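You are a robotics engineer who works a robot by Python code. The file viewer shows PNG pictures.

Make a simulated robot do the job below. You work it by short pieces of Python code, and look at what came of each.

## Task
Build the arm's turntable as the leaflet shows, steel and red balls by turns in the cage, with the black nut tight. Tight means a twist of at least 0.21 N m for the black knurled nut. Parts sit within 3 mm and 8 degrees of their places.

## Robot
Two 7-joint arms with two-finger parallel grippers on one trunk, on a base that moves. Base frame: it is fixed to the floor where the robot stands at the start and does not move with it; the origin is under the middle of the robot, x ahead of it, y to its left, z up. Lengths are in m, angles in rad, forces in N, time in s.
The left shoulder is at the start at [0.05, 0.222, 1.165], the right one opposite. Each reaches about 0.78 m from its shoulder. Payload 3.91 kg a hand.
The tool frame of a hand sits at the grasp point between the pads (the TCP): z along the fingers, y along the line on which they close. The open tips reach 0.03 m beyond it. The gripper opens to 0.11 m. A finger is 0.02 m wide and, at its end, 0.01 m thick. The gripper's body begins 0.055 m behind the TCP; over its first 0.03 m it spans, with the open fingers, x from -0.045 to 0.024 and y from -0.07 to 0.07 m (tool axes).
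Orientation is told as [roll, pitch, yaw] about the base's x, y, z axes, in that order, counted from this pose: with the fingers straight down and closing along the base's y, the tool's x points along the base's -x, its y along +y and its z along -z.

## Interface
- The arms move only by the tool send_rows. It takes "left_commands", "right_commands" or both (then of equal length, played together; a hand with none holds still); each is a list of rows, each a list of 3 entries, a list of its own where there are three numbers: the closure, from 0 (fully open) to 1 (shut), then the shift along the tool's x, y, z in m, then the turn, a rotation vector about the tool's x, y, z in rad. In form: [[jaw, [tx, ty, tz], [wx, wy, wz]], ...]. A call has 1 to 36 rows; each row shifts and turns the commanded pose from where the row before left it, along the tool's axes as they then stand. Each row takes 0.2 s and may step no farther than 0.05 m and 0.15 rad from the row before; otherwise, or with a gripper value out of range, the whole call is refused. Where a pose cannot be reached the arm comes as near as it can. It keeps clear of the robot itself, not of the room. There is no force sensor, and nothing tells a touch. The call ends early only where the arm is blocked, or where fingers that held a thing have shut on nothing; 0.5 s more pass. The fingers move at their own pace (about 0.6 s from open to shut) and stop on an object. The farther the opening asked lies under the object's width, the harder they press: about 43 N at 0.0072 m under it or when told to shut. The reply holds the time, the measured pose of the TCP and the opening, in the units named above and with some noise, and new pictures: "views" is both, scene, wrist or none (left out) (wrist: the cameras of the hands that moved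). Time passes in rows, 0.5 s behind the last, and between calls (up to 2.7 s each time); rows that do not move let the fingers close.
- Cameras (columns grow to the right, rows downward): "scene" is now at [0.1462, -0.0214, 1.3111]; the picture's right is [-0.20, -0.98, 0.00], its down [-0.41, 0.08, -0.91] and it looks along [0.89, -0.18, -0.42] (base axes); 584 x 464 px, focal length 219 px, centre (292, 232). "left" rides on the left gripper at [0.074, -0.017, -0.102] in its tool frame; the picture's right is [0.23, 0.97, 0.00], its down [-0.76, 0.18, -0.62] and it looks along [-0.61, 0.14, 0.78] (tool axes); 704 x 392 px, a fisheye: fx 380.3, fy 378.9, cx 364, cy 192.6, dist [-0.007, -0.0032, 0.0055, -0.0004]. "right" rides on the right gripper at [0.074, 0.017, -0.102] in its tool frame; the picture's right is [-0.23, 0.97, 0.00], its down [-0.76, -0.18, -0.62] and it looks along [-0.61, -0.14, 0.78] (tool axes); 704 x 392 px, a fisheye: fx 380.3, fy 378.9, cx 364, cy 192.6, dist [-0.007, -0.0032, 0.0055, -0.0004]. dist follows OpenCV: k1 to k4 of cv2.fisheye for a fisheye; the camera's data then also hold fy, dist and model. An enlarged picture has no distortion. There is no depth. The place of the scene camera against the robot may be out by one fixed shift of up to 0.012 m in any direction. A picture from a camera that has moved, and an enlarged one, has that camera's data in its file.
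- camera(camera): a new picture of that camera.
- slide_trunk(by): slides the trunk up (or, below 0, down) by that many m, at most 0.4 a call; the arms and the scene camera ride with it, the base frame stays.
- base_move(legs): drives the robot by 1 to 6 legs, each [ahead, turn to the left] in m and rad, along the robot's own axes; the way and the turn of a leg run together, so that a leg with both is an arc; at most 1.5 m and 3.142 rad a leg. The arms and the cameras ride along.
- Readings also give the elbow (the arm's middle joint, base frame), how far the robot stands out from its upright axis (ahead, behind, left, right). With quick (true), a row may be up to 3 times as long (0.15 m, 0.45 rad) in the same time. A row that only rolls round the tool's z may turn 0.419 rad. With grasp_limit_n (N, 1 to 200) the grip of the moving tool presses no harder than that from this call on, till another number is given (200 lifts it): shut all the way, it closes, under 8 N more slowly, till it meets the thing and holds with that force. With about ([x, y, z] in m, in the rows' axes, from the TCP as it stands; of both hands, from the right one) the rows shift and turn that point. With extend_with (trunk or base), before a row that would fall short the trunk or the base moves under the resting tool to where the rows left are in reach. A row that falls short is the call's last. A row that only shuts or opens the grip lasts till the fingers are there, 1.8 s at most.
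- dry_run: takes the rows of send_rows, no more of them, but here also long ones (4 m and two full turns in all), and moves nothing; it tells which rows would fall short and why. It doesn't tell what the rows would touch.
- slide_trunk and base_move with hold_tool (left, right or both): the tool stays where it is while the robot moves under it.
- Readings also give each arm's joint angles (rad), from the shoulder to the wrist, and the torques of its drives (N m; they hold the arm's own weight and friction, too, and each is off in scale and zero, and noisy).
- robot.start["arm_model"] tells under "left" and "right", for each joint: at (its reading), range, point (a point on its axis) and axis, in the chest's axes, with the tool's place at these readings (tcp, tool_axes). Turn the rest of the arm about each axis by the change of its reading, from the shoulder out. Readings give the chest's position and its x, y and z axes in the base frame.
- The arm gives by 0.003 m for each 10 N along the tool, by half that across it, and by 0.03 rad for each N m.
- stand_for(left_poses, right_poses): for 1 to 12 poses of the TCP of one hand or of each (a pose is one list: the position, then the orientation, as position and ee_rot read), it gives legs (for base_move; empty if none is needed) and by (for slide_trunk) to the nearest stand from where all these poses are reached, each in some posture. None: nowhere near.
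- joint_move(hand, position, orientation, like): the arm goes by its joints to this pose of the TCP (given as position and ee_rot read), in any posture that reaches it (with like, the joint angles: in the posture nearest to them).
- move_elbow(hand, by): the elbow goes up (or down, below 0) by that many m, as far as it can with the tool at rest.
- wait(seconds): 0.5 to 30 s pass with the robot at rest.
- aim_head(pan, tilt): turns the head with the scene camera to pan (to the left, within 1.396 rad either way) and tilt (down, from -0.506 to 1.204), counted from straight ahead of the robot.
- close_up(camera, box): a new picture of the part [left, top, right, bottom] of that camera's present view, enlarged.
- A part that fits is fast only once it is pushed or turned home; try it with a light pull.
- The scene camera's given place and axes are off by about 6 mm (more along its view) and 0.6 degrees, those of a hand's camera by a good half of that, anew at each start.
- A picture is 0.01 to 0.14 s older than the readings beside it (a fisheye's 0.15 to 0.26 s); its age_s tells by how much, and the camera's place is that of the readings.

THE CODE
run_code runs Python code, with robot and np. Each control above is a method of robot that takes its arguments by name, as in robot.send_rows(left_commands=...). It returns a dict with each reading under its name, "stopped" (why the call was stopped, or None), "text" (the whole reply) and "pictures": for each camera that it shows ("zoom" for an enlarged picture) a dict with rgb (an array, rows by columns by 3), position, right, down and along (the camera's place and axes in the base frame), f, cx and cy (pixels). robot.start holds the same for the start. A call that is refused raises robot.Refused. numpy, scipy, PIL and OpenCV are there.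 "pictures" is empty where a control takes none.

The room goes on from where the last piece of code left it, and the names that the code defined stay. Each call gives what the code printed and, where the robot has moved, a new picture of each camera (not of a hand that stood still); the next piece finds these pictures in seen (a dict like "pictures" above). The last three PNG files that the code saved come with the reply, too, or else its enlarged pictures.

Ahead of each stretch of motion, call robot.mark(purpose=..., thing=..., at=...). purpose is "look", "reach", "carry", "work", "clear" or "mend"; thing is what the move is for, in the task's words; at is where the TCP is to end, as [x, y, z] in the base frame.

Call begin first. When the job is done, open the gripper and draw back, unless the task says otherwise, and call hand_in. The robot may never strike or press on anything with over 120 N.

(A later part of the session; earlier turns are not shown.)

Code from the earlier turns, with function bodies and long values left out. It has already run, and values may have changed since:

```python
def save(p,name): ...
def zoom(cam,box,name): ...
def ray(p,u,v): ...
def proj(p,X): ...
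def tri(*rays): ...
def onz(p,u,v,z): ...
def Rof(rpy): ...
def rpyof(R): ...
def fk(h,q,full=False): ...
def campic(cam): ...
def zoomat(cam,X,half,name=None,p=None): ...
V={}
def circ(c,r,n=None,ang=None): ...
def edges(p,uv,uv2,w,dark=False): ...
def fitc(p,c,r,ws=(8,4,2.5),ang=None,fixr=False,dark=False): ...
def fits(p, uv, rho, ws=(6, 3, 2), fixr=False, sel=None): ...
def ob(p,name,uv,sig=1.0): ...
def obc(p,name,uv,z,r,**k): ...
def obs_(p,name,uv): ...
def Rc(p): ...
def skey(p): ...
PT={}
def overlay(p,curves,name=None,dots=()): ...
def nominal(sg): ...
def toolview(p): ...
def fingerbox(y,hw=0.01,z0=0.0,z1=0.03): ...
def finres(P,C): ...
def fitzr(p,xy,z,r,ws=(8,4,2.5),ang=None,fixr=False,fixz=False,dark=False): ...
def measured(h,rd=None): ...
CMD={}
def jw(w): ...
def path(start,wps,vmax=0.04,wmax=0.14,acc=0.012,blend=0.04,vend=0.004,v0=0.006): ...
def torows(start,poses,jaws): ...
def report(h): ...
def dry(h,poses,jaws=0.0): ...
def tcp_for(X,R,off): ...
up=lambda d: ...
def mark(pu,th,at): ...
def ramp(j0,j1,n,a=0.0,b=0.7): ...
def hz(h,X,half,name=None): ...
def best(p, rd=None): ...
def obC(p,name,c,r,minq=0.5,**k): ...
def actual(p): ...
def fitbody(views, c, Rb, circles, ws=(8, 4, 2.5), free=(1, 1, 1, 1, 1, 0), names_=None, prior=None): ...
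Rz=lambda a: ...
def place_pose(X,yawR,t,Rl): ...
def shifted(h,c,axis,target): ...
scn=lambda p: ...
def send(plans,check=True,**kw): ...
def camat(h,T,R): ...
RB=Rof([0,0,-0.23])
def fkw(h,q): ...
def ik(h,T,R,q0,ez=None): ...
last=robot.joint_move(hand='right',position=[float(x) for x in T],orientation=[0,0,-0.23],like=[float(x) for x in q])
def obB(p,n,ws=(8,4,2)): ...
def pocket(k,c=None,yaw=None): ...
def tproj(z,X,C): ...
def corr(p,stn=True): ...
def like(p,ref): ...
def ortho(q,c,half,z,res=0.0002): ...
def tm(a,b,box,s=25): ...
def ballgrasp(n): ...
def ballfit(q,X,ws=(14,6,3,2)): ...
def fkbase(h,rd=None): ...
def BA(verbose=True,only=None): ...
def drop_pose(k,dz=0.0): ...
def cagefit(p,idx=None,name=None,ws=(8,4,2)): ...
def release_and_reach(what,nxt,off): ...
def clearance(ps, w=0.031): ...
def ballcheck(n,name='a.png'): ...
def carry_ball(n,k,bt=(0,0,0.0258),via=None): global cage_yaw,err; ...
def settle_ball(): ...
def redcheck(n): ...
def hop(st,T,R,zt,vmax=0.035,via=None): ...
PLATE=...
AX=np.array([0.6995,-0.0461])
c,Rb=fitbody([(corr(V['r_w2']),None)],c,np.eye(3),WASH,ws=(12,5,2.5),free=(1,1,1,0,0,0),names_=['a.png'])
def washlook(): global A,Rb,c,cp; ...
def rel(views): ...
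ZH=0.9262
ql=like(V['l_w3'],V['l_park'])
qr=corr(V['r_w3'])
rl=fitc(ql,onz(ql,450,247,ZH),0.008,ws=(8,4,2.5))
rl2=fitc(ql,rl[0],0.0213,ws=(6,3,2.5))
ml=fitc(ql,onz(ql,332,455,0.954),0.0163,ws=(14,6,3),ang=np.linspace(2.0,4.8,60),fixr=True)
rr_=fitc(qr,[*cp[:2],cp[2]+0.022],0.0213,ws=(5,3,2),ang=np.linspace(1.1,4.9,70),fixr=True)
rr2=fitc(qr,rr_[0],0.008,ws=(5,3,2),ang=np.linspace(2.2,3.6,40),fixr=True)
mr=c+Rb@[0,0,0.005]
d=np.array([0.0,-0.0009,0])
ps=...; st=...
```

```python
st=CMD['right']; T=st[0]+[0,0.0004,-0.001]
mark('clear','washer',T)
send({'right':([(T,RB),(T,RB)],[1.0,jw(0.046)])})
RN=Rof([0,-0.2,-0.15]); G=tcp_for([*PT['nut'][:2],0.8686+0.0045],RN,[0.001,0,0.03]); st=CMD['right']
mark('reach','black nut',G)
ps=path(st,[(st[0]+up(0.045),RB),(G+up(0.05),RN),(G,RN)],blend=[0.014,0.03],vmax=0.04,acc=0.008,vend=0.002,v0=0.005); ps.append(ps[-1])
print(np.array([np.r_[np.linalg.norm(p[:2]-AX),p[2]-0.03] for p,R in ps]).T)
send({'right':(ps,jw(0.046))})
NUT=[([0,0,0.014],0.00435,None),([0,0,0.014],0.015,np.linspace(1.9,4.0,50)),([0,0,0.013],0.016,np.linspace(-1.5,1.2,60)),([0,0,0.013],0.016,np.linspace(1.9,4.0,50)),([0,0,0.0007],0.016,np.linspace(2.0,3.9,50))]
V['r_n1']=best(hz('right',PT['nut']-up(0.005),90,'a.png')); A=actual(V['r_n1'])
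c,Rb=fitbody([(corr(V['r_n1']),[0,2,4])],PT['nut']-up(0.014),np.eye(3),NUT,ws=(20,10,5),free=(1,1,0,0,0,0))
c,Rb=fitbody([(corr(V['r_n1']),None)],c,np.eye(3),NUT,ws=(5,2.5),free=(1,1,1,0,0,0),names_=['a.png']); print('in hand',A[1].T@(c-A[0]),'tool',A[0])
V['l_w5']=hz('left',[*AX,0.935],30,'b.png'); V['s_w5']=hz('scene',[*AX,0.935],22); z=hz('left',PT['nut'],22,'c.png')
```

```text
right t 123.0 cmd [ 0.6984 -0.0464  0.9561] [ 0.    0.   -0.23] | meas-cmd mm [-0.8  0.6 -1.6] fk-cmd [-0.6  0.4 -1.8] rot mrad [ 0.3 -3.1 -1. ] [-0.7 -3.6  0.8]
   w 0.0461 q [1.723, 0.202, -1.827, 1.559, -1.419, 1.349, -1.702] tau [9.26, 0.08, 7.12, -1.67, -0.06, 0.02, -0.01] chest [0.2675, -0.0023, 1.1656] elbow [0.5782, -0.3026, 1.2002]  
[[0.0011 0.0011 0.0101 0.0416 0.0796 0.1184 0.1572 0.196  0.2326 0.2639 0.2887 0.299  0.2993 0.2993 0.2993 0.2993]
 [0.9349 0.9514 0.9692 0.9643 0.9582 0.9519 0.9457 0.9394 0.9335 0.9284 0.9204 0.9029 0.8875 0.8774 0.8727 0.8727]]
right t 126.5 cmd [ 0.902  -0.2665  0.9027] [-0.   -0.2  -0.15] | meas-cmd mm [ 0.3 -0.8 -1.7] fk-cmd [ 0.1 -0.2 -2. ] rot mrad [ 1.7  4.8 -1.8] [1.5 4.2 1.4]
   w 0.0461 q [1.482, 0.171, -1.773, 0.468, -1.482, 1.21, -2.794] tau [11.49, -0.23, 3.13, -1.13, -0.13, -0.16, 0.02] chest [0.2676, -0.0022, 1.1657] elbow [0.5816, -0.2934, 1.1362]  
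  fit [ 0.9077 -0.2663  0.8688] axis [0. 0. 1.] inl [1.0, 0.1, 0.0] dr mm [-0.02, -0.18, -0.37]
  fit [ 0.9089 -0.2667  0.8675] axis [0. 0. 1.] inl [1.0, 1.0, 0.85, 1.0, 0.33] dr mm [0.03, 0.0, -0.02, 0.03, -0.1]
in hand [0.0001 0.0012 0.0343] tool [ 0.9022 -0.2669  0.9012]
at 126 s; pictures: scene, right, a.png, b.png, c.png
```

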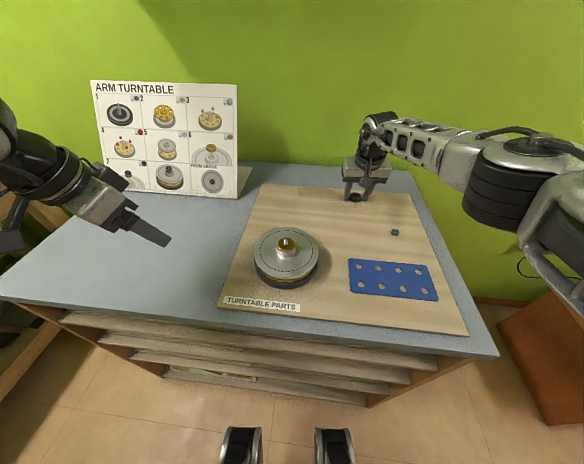

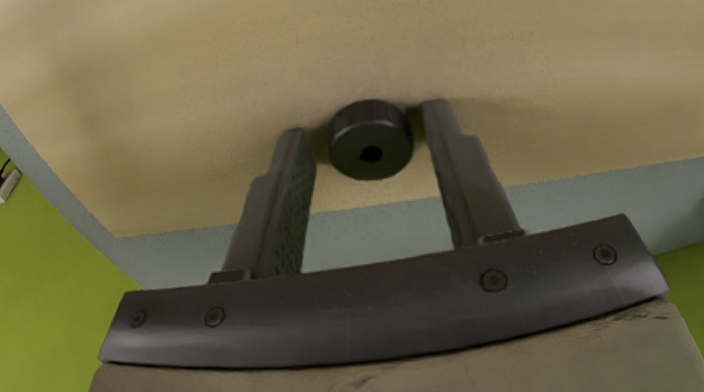

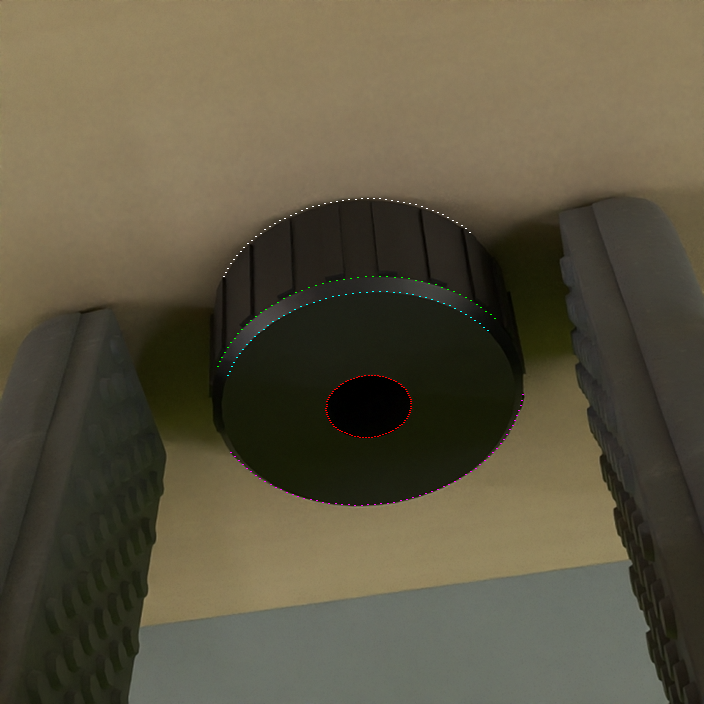

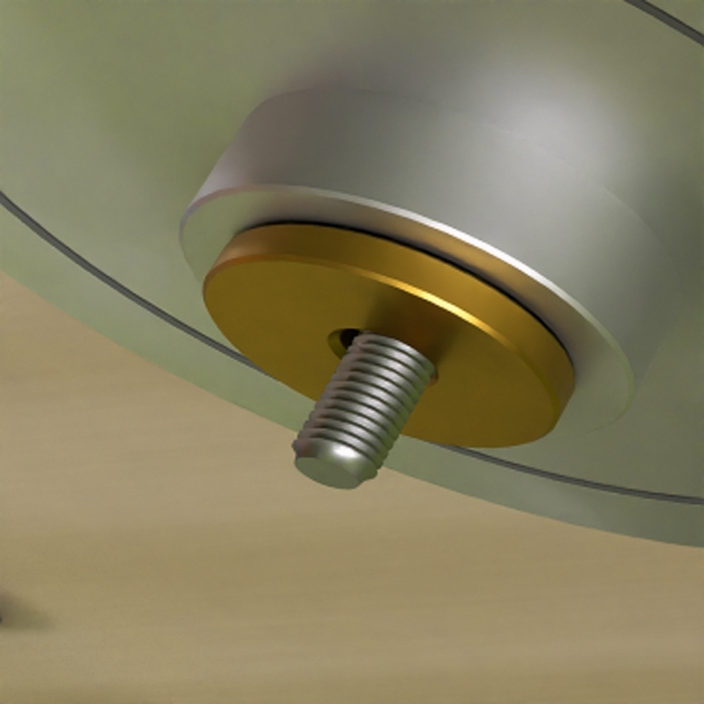

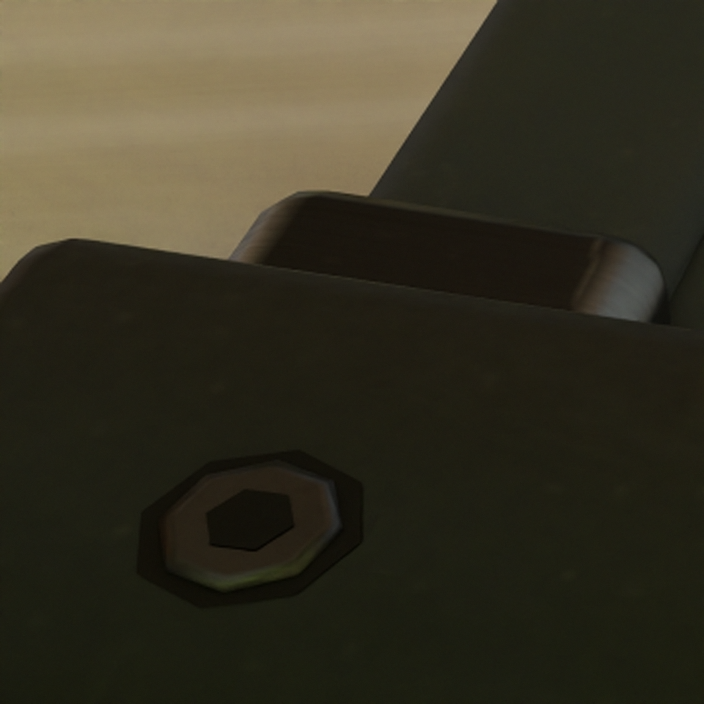

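```python
st=CMD['right']
send({'right':([st],[1.0])},grasp_limit_n=30)
assert 0.028<last['right_grip_width']<0.034
V['r_n2']=best(hz('right',PT['nut']-up(0.005),90)); A=actual(V['r_n2'])
c,Rb=fitbody([(corr(V['r_n2']),[0,2,4])],A[0]+A[1]@[0.0001,0,0.0343],np.eye(3),NUT,ws=(14,7,4),free=(1,1,0,0,0,0))
c,Rb=fitbody([(corr(V['r_n2']),[0,1,2,3])],c,np.eye(3),NUT,ws=(5,2.5),free=(1,1,1,0,0,0)); n_t=A[1].T@(c-A[0]); n_R=A[1].T; print('in hand',n_t,n_R[:,2])
assert np.linalg.norm(n_t-[0,0,0.034])<0.003
H=(np.array([*AX,0.9497])-RN@n_t-[0.0002,0.0005,0.0],RN)
mark('carry','black nut',H[0]-up(0.005))
ps=path(st,[(st[0]+up(0.05),RN),(H[0]+up(0.022),RN),H],blend=[0.035,0.011],vmax=0.038,acc=0.008,vend=0.002,v0=0.005)
print(np.array([np.r_[np.linalg.norm((p+R@n_t)[:2]-AX),(p+R@n_t)[2]] for p,R in ps]).T)
send({'right':(ps+[ps[-1]],1.0)})
def nutlook():
    global c,Rb,cp,A
    V['r_n3']=best(hz('right',[*AX,0.948],100)); V['r_n3w']=best(hz('right',[*AX,0.925],170)); A=actual(V['r_n3'])
    c,Rb=fitbody([(corr(V['r_n3']),[0,1,2,3])],A[0]+A[1]@n_t,A[1]@n_R,NUT,ws=(6,3,2),free=(1,1,1,1,1,0),names_=['a.png']); print('in hand',A[1].T@(c-A[0]))
    c,Rb=fitbody([(corr(V['r_n3']),[0,1,2,3])],A[0]+A[1]@n_t,A[1]@n_R,NUT,ws=(6,3,2),free=(1,1,1,0,0,0)); print('in hand',A[1].T@(c-A[0]))
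    cp,Rp=fitbody([(corr(V['r_n3w']),[2,3])],[*AX,0.9042],np.eye(3),PLATE,ws=(8,3,2),free=(1,1,1,0,0,0)); print('plate-nut',cp-c)
    V['l_n3']=hz('left',[*AX,0.945],30,'b.png'); V['s_n3']=hz('scene',[*AX,0.945],22,'c.png')
nutlook()
```

```text
right t 127.2 cmd [ 0.902  -0.2665  0.9027] [-0.   -0.2  -0.15] | meas-cmd mm [ 0.3 -0.6 -1.6] fk-cmd [ 0.   0.2 -2.1] rot mrad [ 1.7  4.8 -1.8] [1.9 4.3 1.4]
   w 0.0304 q [1.482, 0.171, -1.773, 0.469, -1.482, 1.21, -2.793] tau [11.7, 0.3, 3.06, -1.21, -0.11, -0.13, -0.01] chest [0.2675, -0.0023, 1.1657] elbow [0.5839, -0.2916, 1.1347]  
  fit [ 0.9087 -0.2677  0.8676] axis [0. 0. 1.] inl [0.97, 0.77, 0.64] dr mm [0.06, 0.06, 0.05]
  fit [ 0.9082 -0.2675  0.8682] axis [0. 0. 1.] inl [1.0, 1.0, 0.88, 0.98] dr mm [0.03, -0.02, -0.02, 0.0]
in hand [ 0.0005 -0.0001  0.0336] [-0.1951  0.0012 -0.9808]
[[0.3042 0.3042 0.2953 0.2668 0.231  0.1948 0.1587 0.1225 0.0875 0.0573 0.0322 0.0123 0.0007 0.0005 0.0005]
 [0.8782 0.8942 0.9151 0.926  0.9322 0.9384 0.9446 0.9508 0.9568 0.9619 0.9662 0.9696 0.964  0.9542 0.9497]]
right t 130.5 cmd [ 0.6932 -0.0456  0.9827] [-0.   -0.2  -0.15] | meas-cmd mm [-0.1  0.1 -1.2] fk-cmd [-1.1 -0.2  0.8] rot mrad [ 1.6  3.8 -0.8] [ 0.   1.5 -0.5]
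   w 0.0304 q [1.815, 0.23, -1.824, 1.737, -1.567, 1.332, -1.602] tau [8.64, 1.16, 7.18, -1.4, -0.42, -0.05, 0.01] chest [0.2679, -0.0034, 1.1637] elbow [0.5711, -0.3113, 1.2311]  
  fit [ 0.6986 -0.0466  0.9494] axis [-0.0021  0.0013  1.    ] inl [1.0, 1.0, 1.0, 0.94] dr mm [0.06, -0.01, -0.02, 0.02]
in hand [ 0.0004 -0.0001  0.0338]
  fit [ 0.6985 -0.0466  0.9494] axis [-0.0016  0.0015  1.    ] inl [1.0, 1.0, 1.0, 0.94] dr mm [0.06, -0.03, -0.0, 0.03]
in hand [ 0.0004 -0.0001  0.0338]
  fit [ 0.7007 -0.0465  0.901 ] axis [0. 0. 1.] inl [1.0, 0.97] dr mm [0.02, -0.01]
plate-nut [ 0.0022  0.0002 -0.0484]
at 131 s; pictures: scene, right, a.png, b.png, c.png
```

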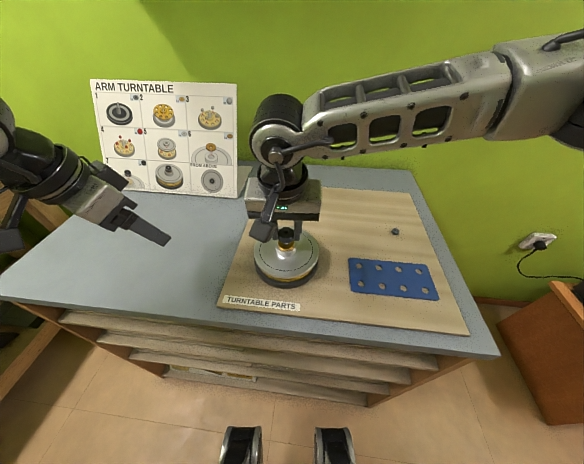

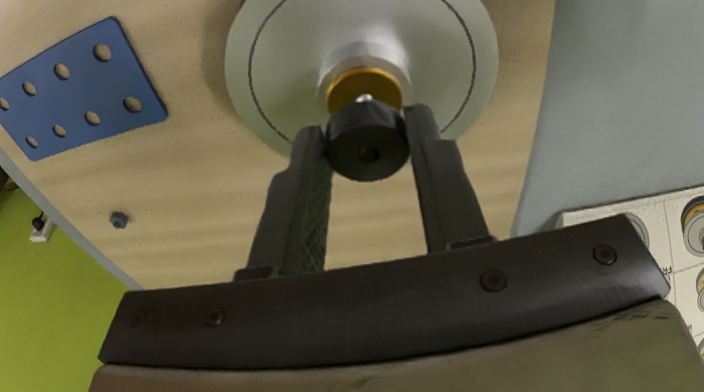

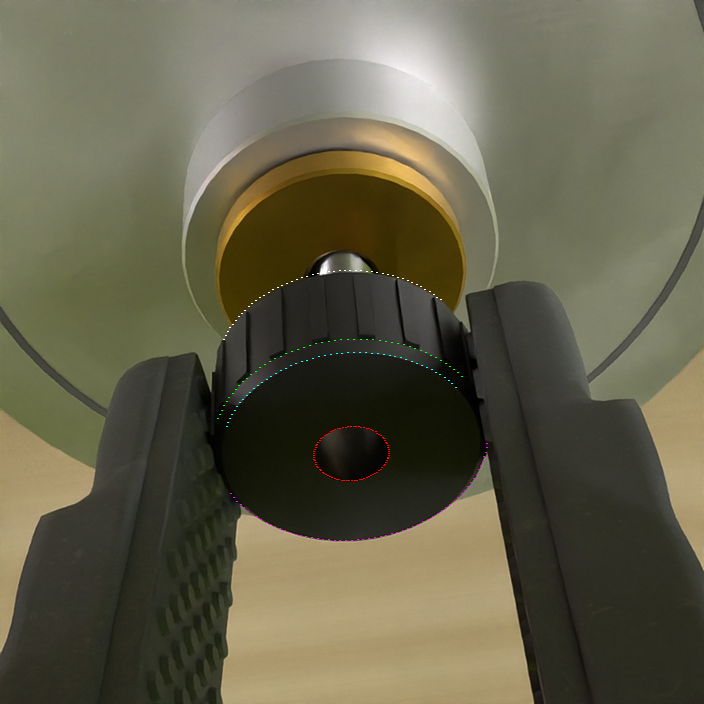

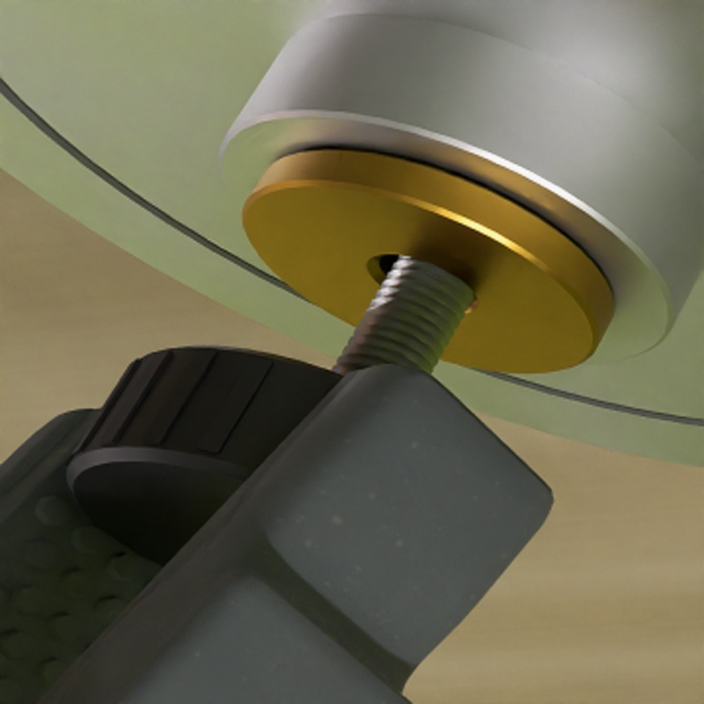

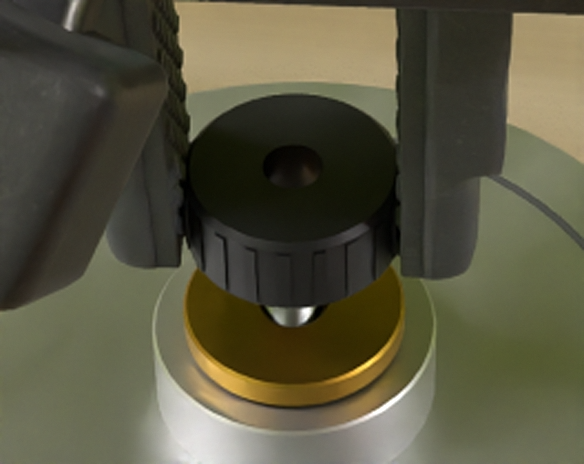

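```python
def hubfit(q,ang=None,c0=None):
    r_=fitc(q,c0 if c0 is not None else [0.7002,-0.0466,ZH],0.0214,ws=(9,4,2),ang=ang,fixr=True); return r_
ql=like(V['l_n3'],V['l_park']); qr=corr(V['r_n3']); qs=scn(V['s_n3']); ql5=like(V['l_w5'],V['l_park']); qs5=scn(V['s_w5'])
hl=hubfit(ql,c0=rl2[0]); hr=hubfit(qr,np.linspace(1.3,4.7,70),[*cp[:2],cp[2]+0.022]); hl5=hubfit(ql5,c0=rl2[0]); hs_=hubfit(qs,np.linspace(1.3,4.9,70),onz(qs,295,329,ZH)); hs5=hubfit(qs5,np.linspace(1.3,4.9,70),hs_[0])
print(hl,hr,hl5,hs_,hs5,sep='\n')
ml=fitc(ql,c+up(0.014)+[0.0005,0,0.0005],0.015,ws=(16,8,3),ang=np.linspace(2.2,4.6,60),fixr=True); print(ml)
ms=fitc(qs,onz(qs,292,166,0.9635),0.00435,ws=(4,2),fixr=True); print(ms)
mr=c+Rb@[0,0,0.014]
print('nut top - hub',rel([(ql,hl[0],ml[0]),(qr,hr[0],mr),(qs,hs_[0],ms[0])]))
tl=fitc(ql5,onz(ql5,328,472,0.9462),0.003,ws=(5,2.5),fixr=True); ts=fitc(qs5,hs5[0]+up(0.02),0.003,ws=(4,2.5),fixr=True); print(tl,ts)
print('tip - hub',rel([(ql5,hl5[0],tl[0]),(qs5,hs5[0],ts[0])]))
overlay(ql,[circ(hl[0],0.0214),circ(ml[0],0.015),circ(ml[0]-up(0.001),0.016),circ(ml[0]-up(0.013),0.016),hl[0]+np.outer(np.linspace(0,0.04,40),[0,0,1])],'a.png',dots=[ml[0]])
overlay(qr,[circ(hr[0],0.0214)],'b.png',dots=[mr])
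save(np.hstack([overlay(qs,[circ(hs_[0],0.0214),circ(ms[0],0.00435)]),overlay(qs5,[circ(hs5[0],0.0214),circ(ts[0],0.003)])]),'c.png')
```

```text
(array([ 0.7002, -0.0469,  0.9262]), 0.0214, 0.9433962264150944, 53)
(array([ 0.7006, -0.0465,  0.923 ]), 0.0214, 0.9714285714285714, 70)
(array([ 0.7003, -0.0468,  0.9262]), 0.0214, 0.9347826086956522, 46)
(array([ 0.7009, -0.0465,  0.9262]), 0.0214, 0.8955223880597015, 67)
(array([ 0.6992, -0.0464,  0.9262]), 0.0214, 0.9354838709677419, 62)
(array([ 0.6981, -0.0498,  0.9639]), 0.015, 0.75, 36)
(array([ 0.6988, -0.0466,  0.9635]), 0.00435, 0.8589743589743589, 78)
nut top - hub (array([-0.0028, -0.0001,  0.0393]), [0.0005136682144276487, 0.0013604715098543753, 0.0008475245210157174])
(array([ 0.7007, -0.0474,  0.9462]), 0.003, 0.9014084507042254, 71) (array([ 0.6997, -0.046 ,  0.9462]), 0.003, 0.9066666666666666, 75)
tip - hub (array([0.    , 0.0005, 0.0205]), [4.135450620574636e-06, 4.1354506205627844e-06])
at 131 s; pictures: a.png, b.png, c.png
```

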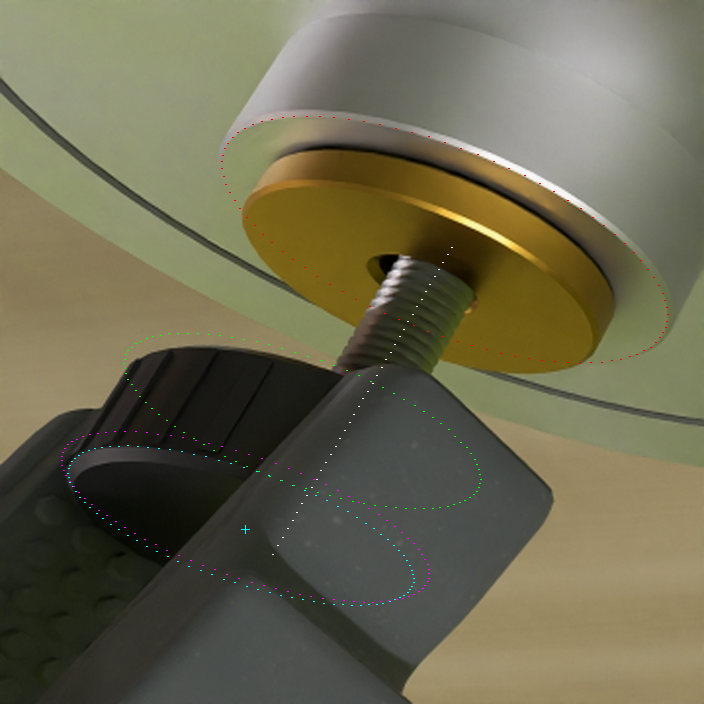

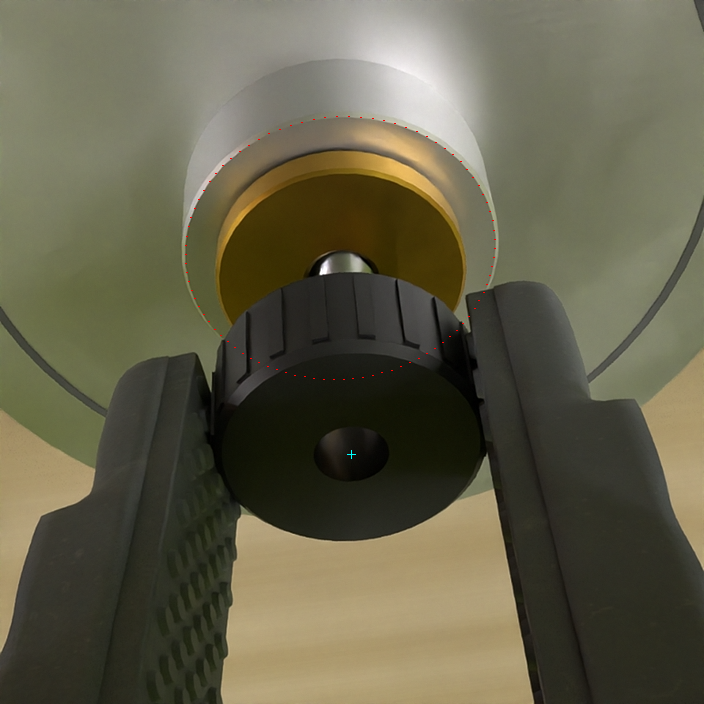

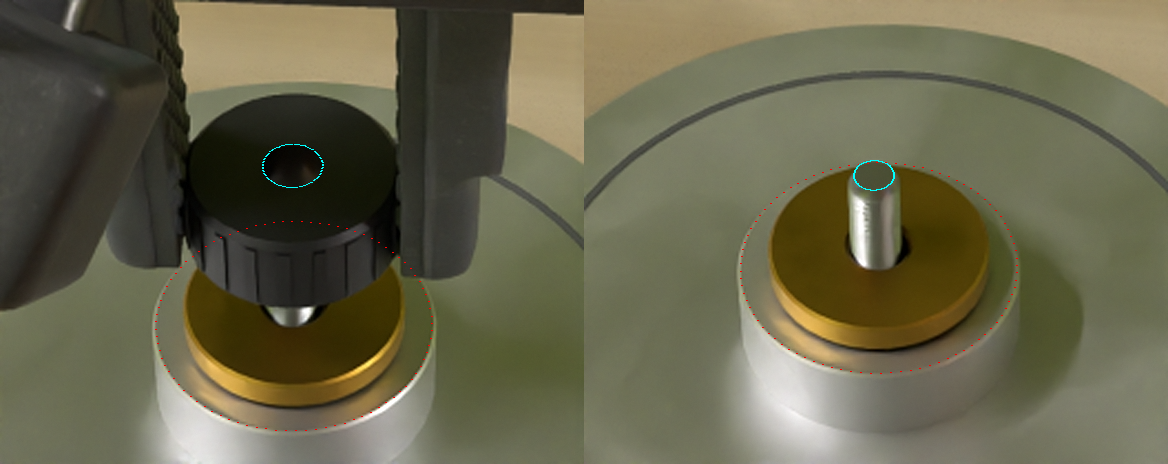

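```python
NUTL=[([0,0,0.014],0.015,np.linspace(2.3,3.6,40)),([0,0,0.013],0.016,np.linspace(2.2,4.6,60)),([0,0,0.0007],0.016,np.linspace(2.1,3.3,40))]
cl,_=fitbody([(ql,None)],ml[0]-up(0.013)+[0.001,0,0],np.eye(3),NUTL,ws=(7,4,2.5),free=(1,1,0,0,0,0),names_=['a.png'])
print('l+r',rel([(ql,hl[0],cl+up(0.014)),(qr,hr[0],mr)])); print('l+s',rel([(ql,hl[0],cl+up(0.014)),(qs,hs_[0],ms[0])])); print('r+s',rel([(qr,hr[0],mr),(qs,hs_[0],ms[0])]))
hr2=onz(qr,*proj(qr,hr[0])[0],0.9248); print('l+r',rel([(ql,hl[0],cl+up(0.014)),(qr,hr2,mr)]))
```

```text
fit [ 0.6991 -0.05    0.9509] axis [0. 0. 1.] inl [0.94, 0.9, 0.71] dr mm [-0.02, 0.03, -0.07]
l+r (array([-0.002 , -0.0002,  0.0401]), [0.0002000535127297776, 0.000200053512729763])
l+s (array([-0.0028, -0.0001,  0.0394]), [0.0009031159779633218, 0.0009031159779632909])
r+s (array([-0.0023, -0.0002,  0.0391]), [0.0011033224258376062, 0.001103322425837603])
l+r (array([-0.0022, -0.0001,  0.04  ]), [3.530840415038141e-05, 3.530840415042966e-05])
at 131 s; pictures: a.png
```

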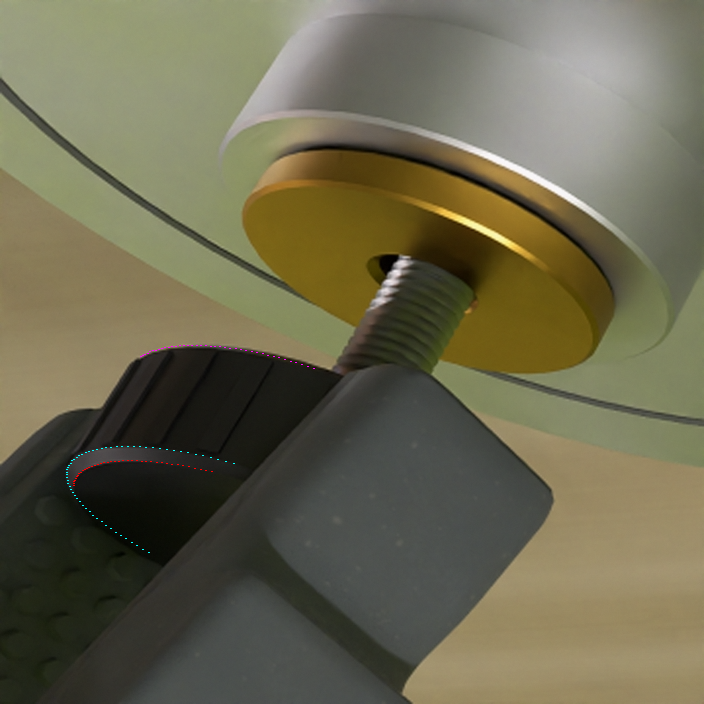

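```python
st=CMD['right']; d=np.array([0.0022,0.0002,0])
ps=[(st[0]+d*k+up(-z),RN) for k,z in ((0.8,0.0005),(1,0.0016),(1,0.003),(1,0.0043),(1,0.0053),(1,0.0058))]
send({'right':(ps,1.0)})
nutlook()
def scenenut(z=0.958):
    qs=scn(V['s_n3']); h_=hubfit(qs,np.linspace(1.3,4.9,70),hs_[0]); m_=fitc(qs,[h_[0][0],h_[0][1]+0.0005,z],0.00435,ws=(12,5,2),fixr=True)
    o=qs['position']; dd=m_[0]-o; X=o+dd*(h_[0][0]-o[0])/dd[0]; print('scene: nut top - hub',X-h_[0],h_[2],m_[2]); return X-h_[0]
scenenut()
```

```text
right t 131.8 cmd [ 0.6954 -0.0454  0.9769] [-0.   -0.2  -0.15] | meas-cmd mm [0.  0.5 2. ] fk-cmd [-0.1 -0.1  3. ] rot mrad [ 3.2  1.5 -0.4] [ 2.4  1.5 -1. ]
   w 0.0304 q [1.805, 0.227, -1.827, 1.724, -1.574, 1.326, -1.609] tau [7.6, 0.6, 5.65, -1.41, -0.47, -0.12, 0.04] chest [0.2675, -0.0034, 1.1638] elbow [0.5712, -0.3088, 1.2266]  
  fit [ 0.7015 -0.0463  0.9464] axis [-0.0011  0.0007  1.    ] inl [1.0, 1.0, 0.89, 1.0] dr mm [0.03, -0.0, -0.02, 0.03]
in hand [ 0.0004 -0.0002  0.0338]
  fit [ 0.7015 -0.0463  0.9463] axis [-0.0023 -0.0005  1.    ] inl [1.0, 1.0, 0.82, 1.0] dr mm [0.03, -0.0, -0.03, 0.03]
in hand [ 0.0004 -0.0002  0.0338]
  fit [ 0.6993 -0.0457  0.9056] axis [0. 0. 1.] inl [0.9, 0.74] dr mm [0.07, -0.08]
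plate-nut [-0.0022  0.0006 -0.0407]
scene: nut top - hub [0.     0.0001 0.0345] 0.9571428571428572 0.9113924050632911
at 132 s; pictures: scene, right, a.png, b.png, c.png
```

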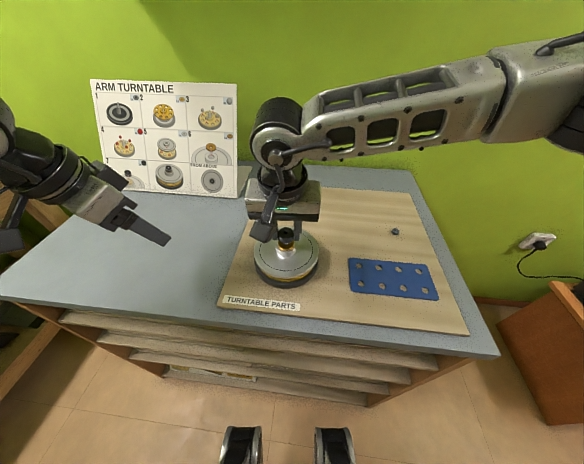

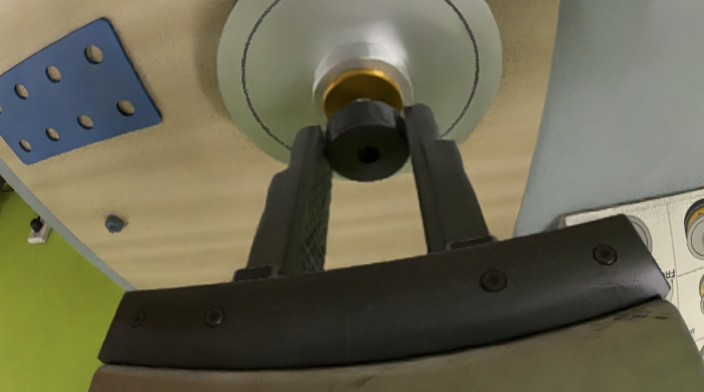

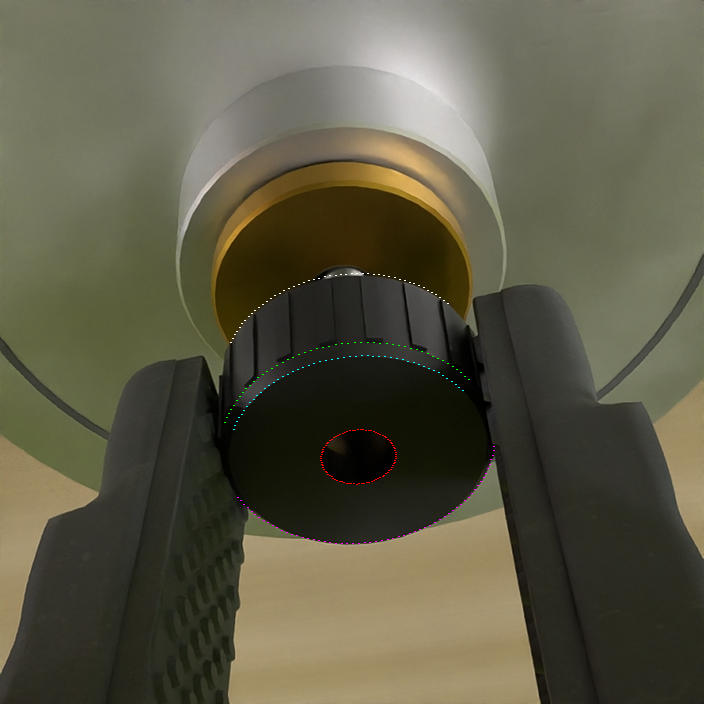

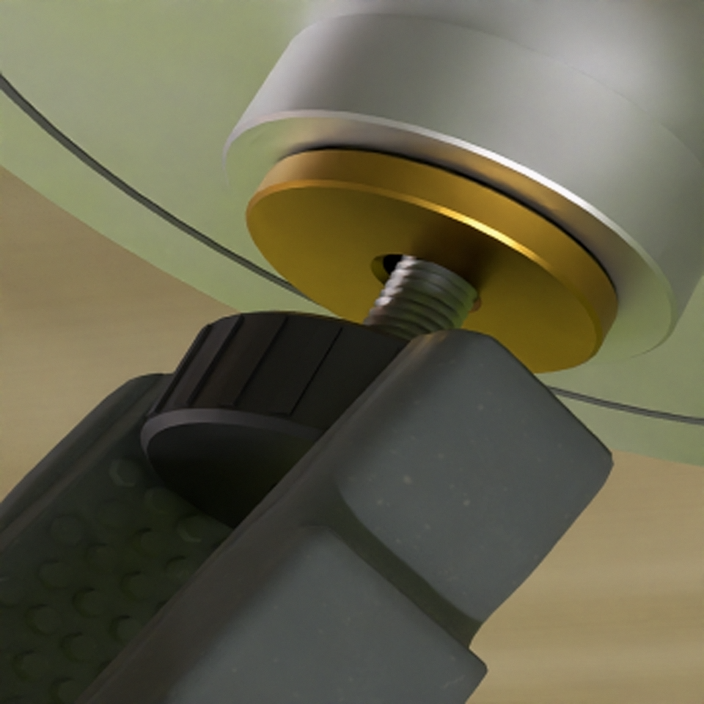

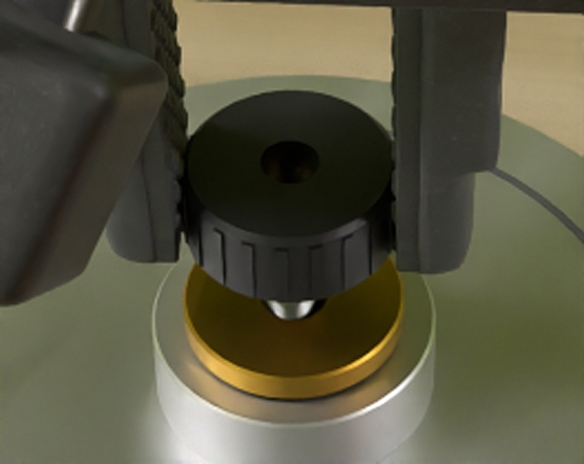

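```python
def nutstereo():
    global hl,cl
    ql=like(V['l_n3'],V['l_park']); qr=corr(V['r_n3']); qs=scn(V['s_n3'])
    hl=hubfit(ql,c0=rl2[0]); hr=hubfit(qr,np.linspace(1.3,4.7,70),[*cp[:2],cp[2]+0.022]); h_=hubfit(qs,np.linspace(1.3,4.9,70),hs_[0])
    cl,_=fitbody([(ql,None)],c+[-0.0005,0,0],np.eye(3),NUTL,ws=(16,8,4,2.5),free=(1,1,0,0,0,0),names_=['a.png'])
    m_=fitc(qs,h_[0]+up(0.034),0.00435,ws=(8,4,2),fixr=True); mr=c+Rb@[0,0,0.014]
    print(hl[2],hr[2],h_[2],m_[2])
    print('l+r',rel([(ql,hl[0],cl+up(0.014)),(qr,hr[0],mr)])); print('l+s',rel([(ql,hl[0],cl+up(0.014)),(qs,h_[0],m_[0])])); print('r+s',rel([(qr,hr[0],mr),(qs,h_[0],m_[0])]))
nutstereo()
```

```text
fit [ 0.701  -0.0447  0.9463] axis [0. 0. 1.] inl [1.0, 0.84, 0.73] dr mm [-0.0, -0.01, 0.02]
0.9038461538461539 0.9857142857142858 0.9571428571428572 0.9743589743589743
l+r (array([ 0.0014, -0.0003,  0.0331]), [7.245887039530529e-05, 7.245887039531217e-05])
l+s (array([ 0.0012, -0.    ,  0.0333]), [6.907789661511263e-05, 6.907789661513978e-05])
r+s (array([0.    , 0.0001, 0.0344]), [6.6530016565054235e-06, 6.65300165653764e-06])
at 132 s; pictures: a.png
```

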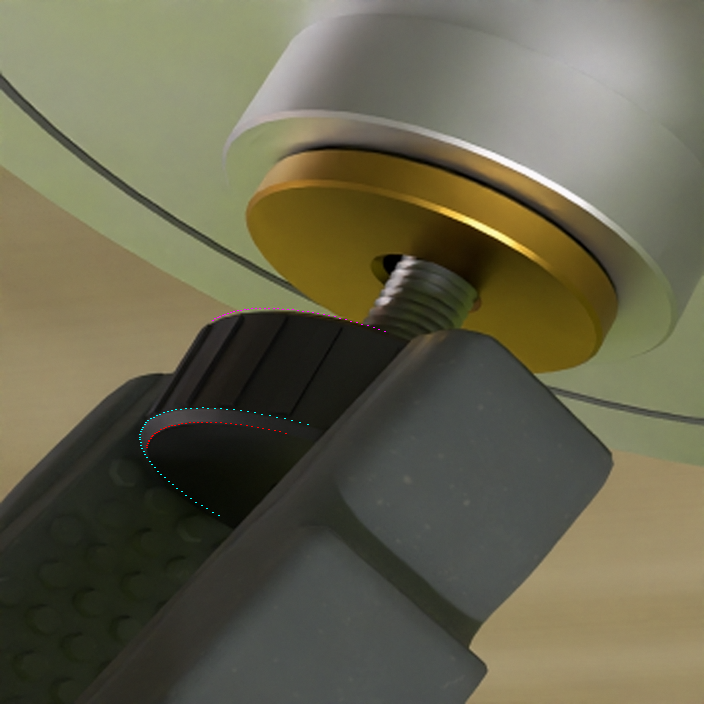

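```python
st=CMD['right']; d=np.array([-0.0014,0.0007,0])
ps=[(st[0]+d*k+up(-z),RN) for k,z in ((0.6,0.0),(1,0.0003),(1,0.0006))]
send({'right':(ps,1.0)})
nutlook(); nutstereo()
```

```text
right t 132.6 cmd [ 0.694  -0.0447  0.9763] [-0.   -0.2  -0.15] | meas-cmd mm [-0.8 -0.6 -0.2] fk-cmd [ 0.3 -0.7  0.2] rot mrad [ 3.5  3.5 -0.4] [1.1 3.3 0.5]
   w 0.0304 q [1.801, 0.225, -1.833, 1.726, -1.578, 1.321, -1.606] tau [9.04, 1.31, 7.09, -1.41, -0.4, 0.09, 0.04] chest [0.2678, -0.0033, 1.1636] elbow [0.5745, -0.3041, 1.2246]  
  fit [ 0.6999 -0.0457  0.9431] axis [-0.0022 -0.0007  1.    ] inl [1.0, 1.0, 0.93, 1.0] dr mm [0.04, -0.03, -0.03, 0.03]
in hand [ 0.0003 -0.0001  0.0338]
  fit [ 0.6998 -0.0457  0.9432] axis [-0.0008 -0.0002  1.    ] inl [1.0, 1.0, 0.88, 1.0] dr mm [0.04, -0.03, -0.03, 0.03]
in hand [ 0.0004 -0.0001  0.0337]
  fit [ 0.6994 -0.0456  0.9037] axis [0. 0. 1.] inl [0.94, 0.98] dr mm [-0.02, -0.01]
plate-nut [-0.0005  0.0001 -0.0395]
  fit [ 0.6993 -0.0446  0.9432] axis [0. 0. 1.] inl [0.87, 0.8, 0.83] dr mm [0.02, -0.03, -0.01]
0.9803921568627451 0.9545454545454546 0.8923076923076924 0.9888888888888889
l+r (array([ 0.0004, -0.0001,  0.0304]), [0.0008809292845027438, 0.0008809292845027413])
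l+s (array([-0.0001,  0.0003,  0.0303]), [0.0004625541482559469, 0.00046255414825592674])
r+s (array([-0.0007,  0.0003,  0.0323]), [0.000423425909883823, 0.0004234259098838487])
at 133 s; pictures: scene, right, b.png, c.png, a.png
```

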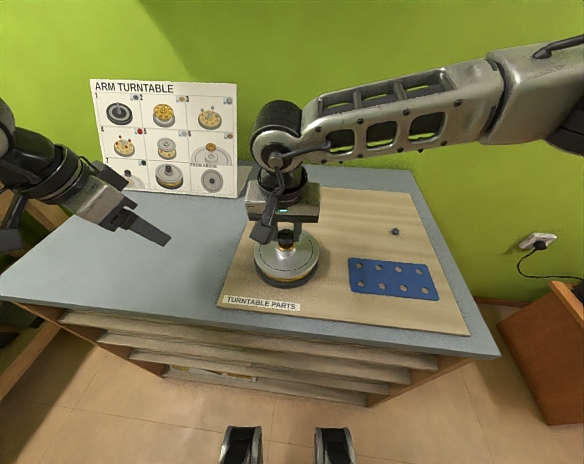

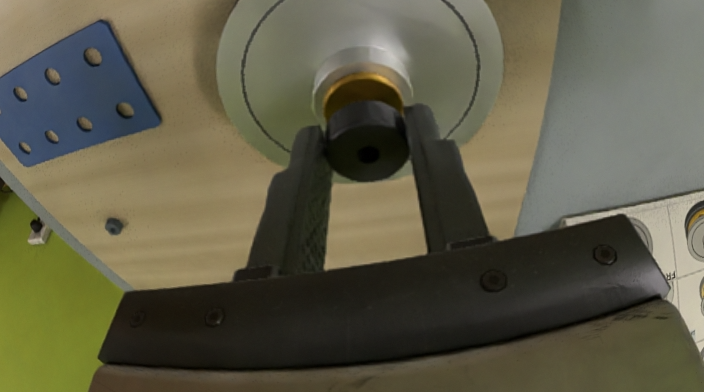

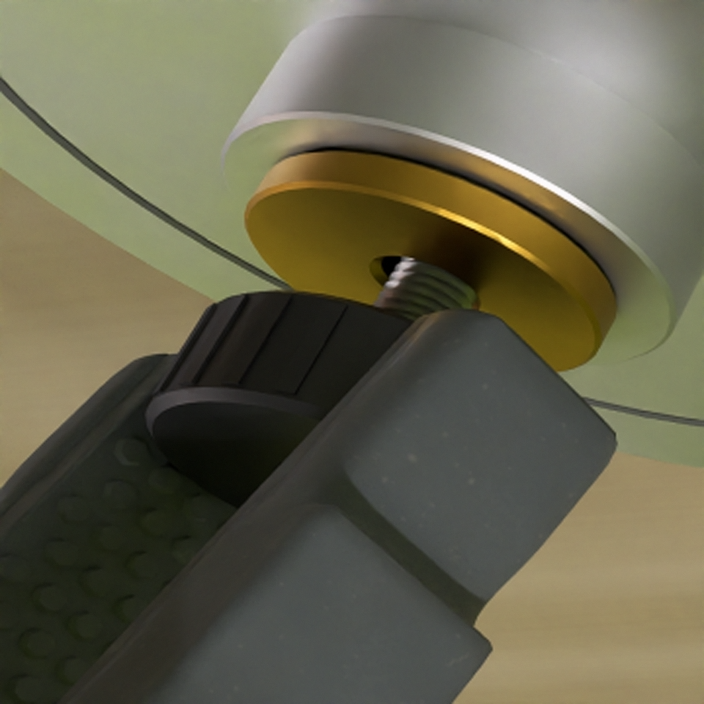

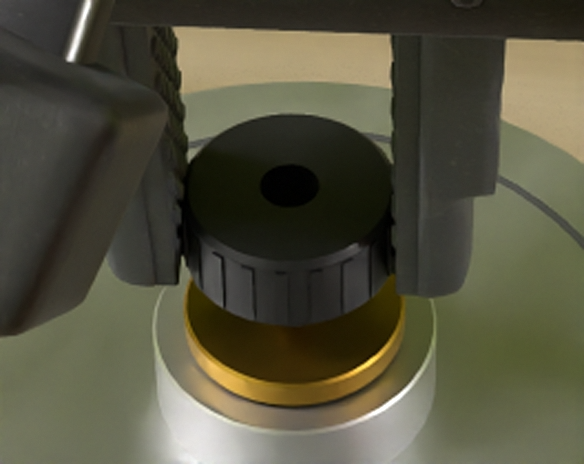

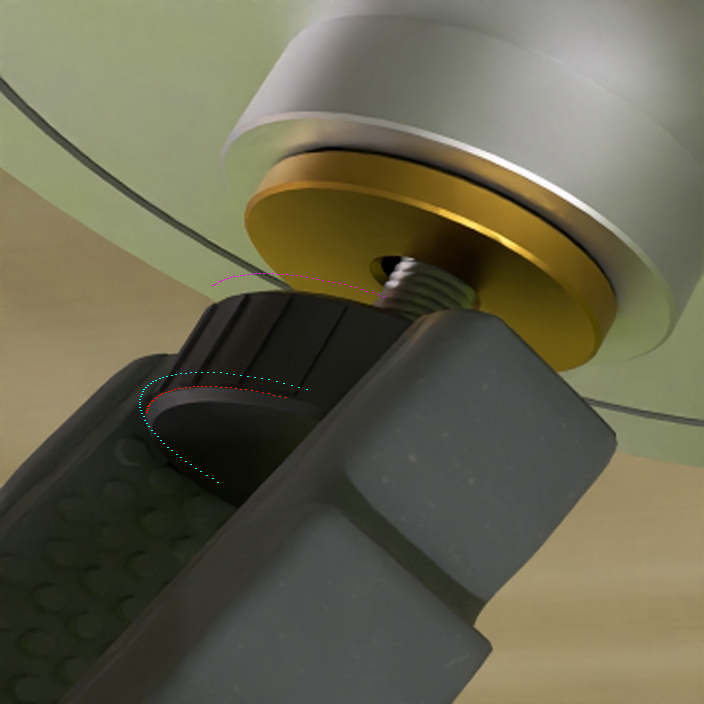

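```python
st=CMD['right']
ps=[(st[0]+up(-z),RN) for z in (0.0012,0.0025,0.0035,0.004)]
send({'right':(ps,1.0)})
nutlook(); scenenut(c[2]+0.014)
```

```text
right t 133.6 cmd [ 0.694  -0.0447  0.9723] [-0.   -0.2  -0.15] | meas-cmd mm [ 0.2  0.9 -0.3] fk-cmd [-0.2 -0.3 -1.8] rot mrad [ 1.3  1.8 -0.8] [ 0.9  1.6 -0.3]
   w 0.0304 q [1.799, 0.22, -1.85, 1.728, -1.585, 1.304, -1.597] tau [8.34, 1.34, 6.7, -1.38, -0.43, -0.04, -0.04] chest [0.2675, -0.0018, 1.1656] elbow [0.575, -0.3072, 1.2267]  
  fit [ 0.7003 -0.0454  0.9387] axis [-0.0014  0.0016  1.    ] inl [0.97, 1.0, 0.91, 1.0] dr mm [0.03, -0.02, -0.0, 0.01]
in hand [ 0.0005 -0.0001  0.0336]
  fit [ 0.7004 -0.0454  0.9386] axis [-0.0024  0.0014  1.    ] inl [0.97, 1.0, 0.91, 1.0] dr mm [0.03, -0.03, -0.01, 0.01]
in hand [ 0.0004 -0.0001  0.0337]
  fit [ 0.7007 -0.0458  0.9035] axis [0. 0. 1.] inl [0.97, 0.98] dr mm [-0.0, -0.0]
plate-nut [ 0.0004 -0.0004 -0.0351]
scene: nut top - hub [0.     0.0008 0.026 ] 0.984375 0.9594594594594594
at 134 s; pictures: scene, right, a.png, b.png, c.png
```

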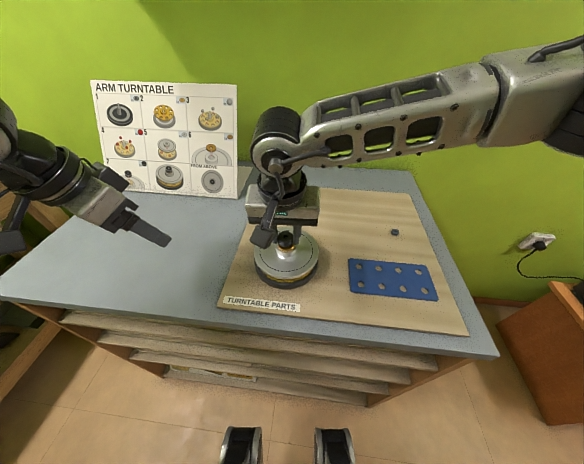

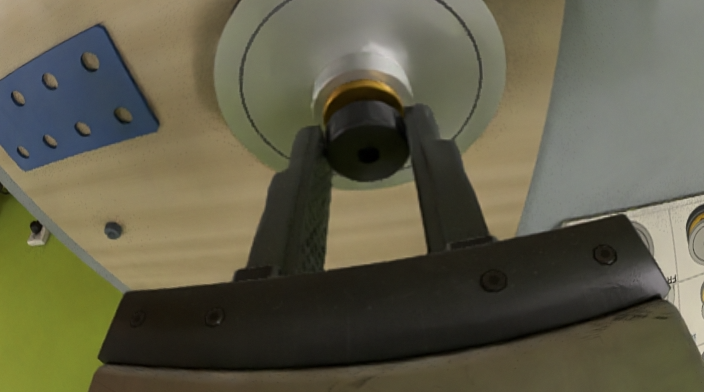

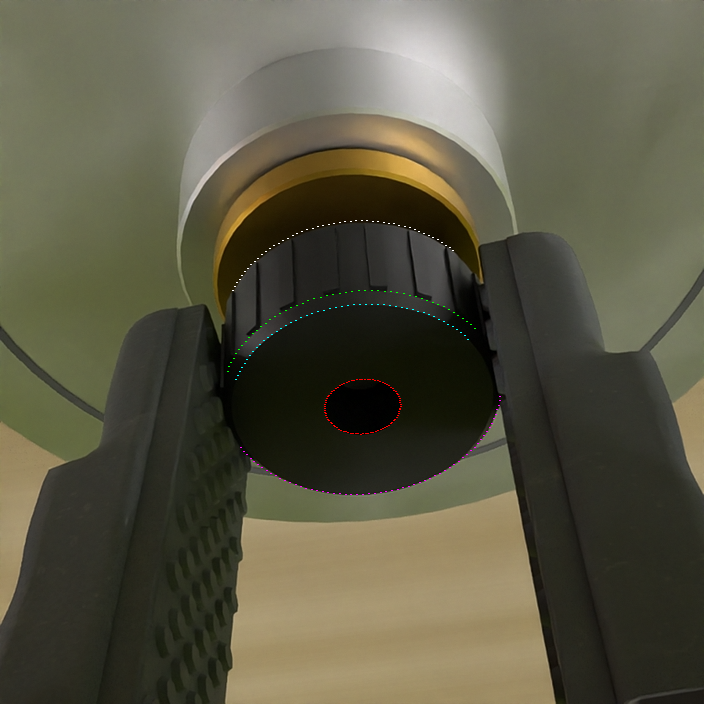

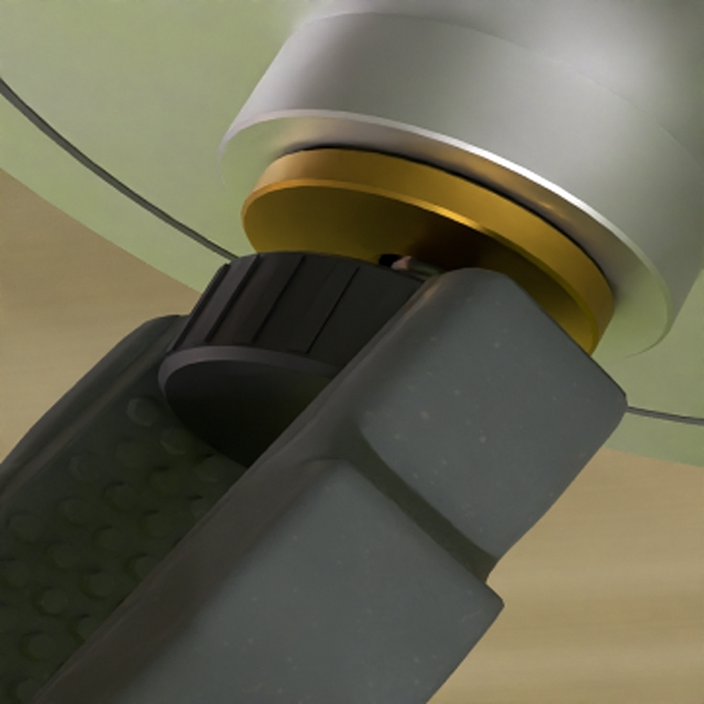

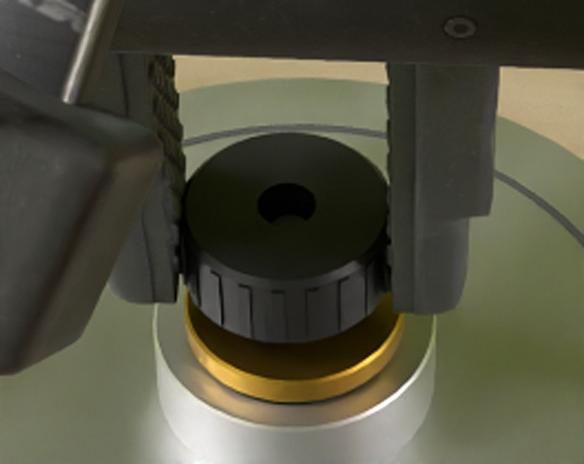

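```python
st=CMD['right']
ps=[(st[0]+up(-z)+[0,-0.0003,0],RN) for z in (0.0015,0.003,0.0045,0.0058,0.0065)]
send({'right':(ps,1.0)})
nutlook(); scenenut(c[2]+0.014)
```

```text
right t 134.8 cmd [ 0.694  -0.045   0.9658] [-0.   -0.2  -0.15] | meas-cmd mm [ 0.7 -0.2  5.2] fk-cmd [0.2 0.1 2.5] rot mrad [ 3.9 -0.6 -0.2] [ 2.3 -0.1 -0.1]
   w 0.0304 q [1.794, 0.22, -1.852, 1.728, -1.592, 1.3, -1.595] tau [5.85, 0.8, 3.01, -0.9, -0.13, 0.0, 0.04] chest [0.267, -0.0027, 1.1664] elbow [0.5732, -0.3057, 1.2264]  
  fit [ 0.7005 -0.046   0.9372] axis [-0.0028 -0.0016  1.    ] inl [0.98, 1.0, 0.81, 0.9] dr mm [0.04, -0.02, -0.03, 0.03]
in hand [ 0.0004 -0.0001  0.0338]
  fit [ 0.7006 -0.0461  0.9371] axis [-0.0046 -0.0013  1.    ] inl [0.98, 1.0, 0.84, 0.93] dr mm [0.04, -0.03, -0.03, 0.03]
in hand [ 0.0003 -0.0001  0.034 ]
  fit [ 0.7005 -0.0464  0.9045] axis [0. 0. 1.] inl [0.97, 0.89] dr mm [-0.01, 0.02]
plate-nut [-0.0001 -0.0003 -0.0325]
scene: nut top - hub [0.     0.0005 0.0244] 0.9841269841269841 0.9885057471264368
at 135 s; pictures: scene, a.png, b.png, c.png
```

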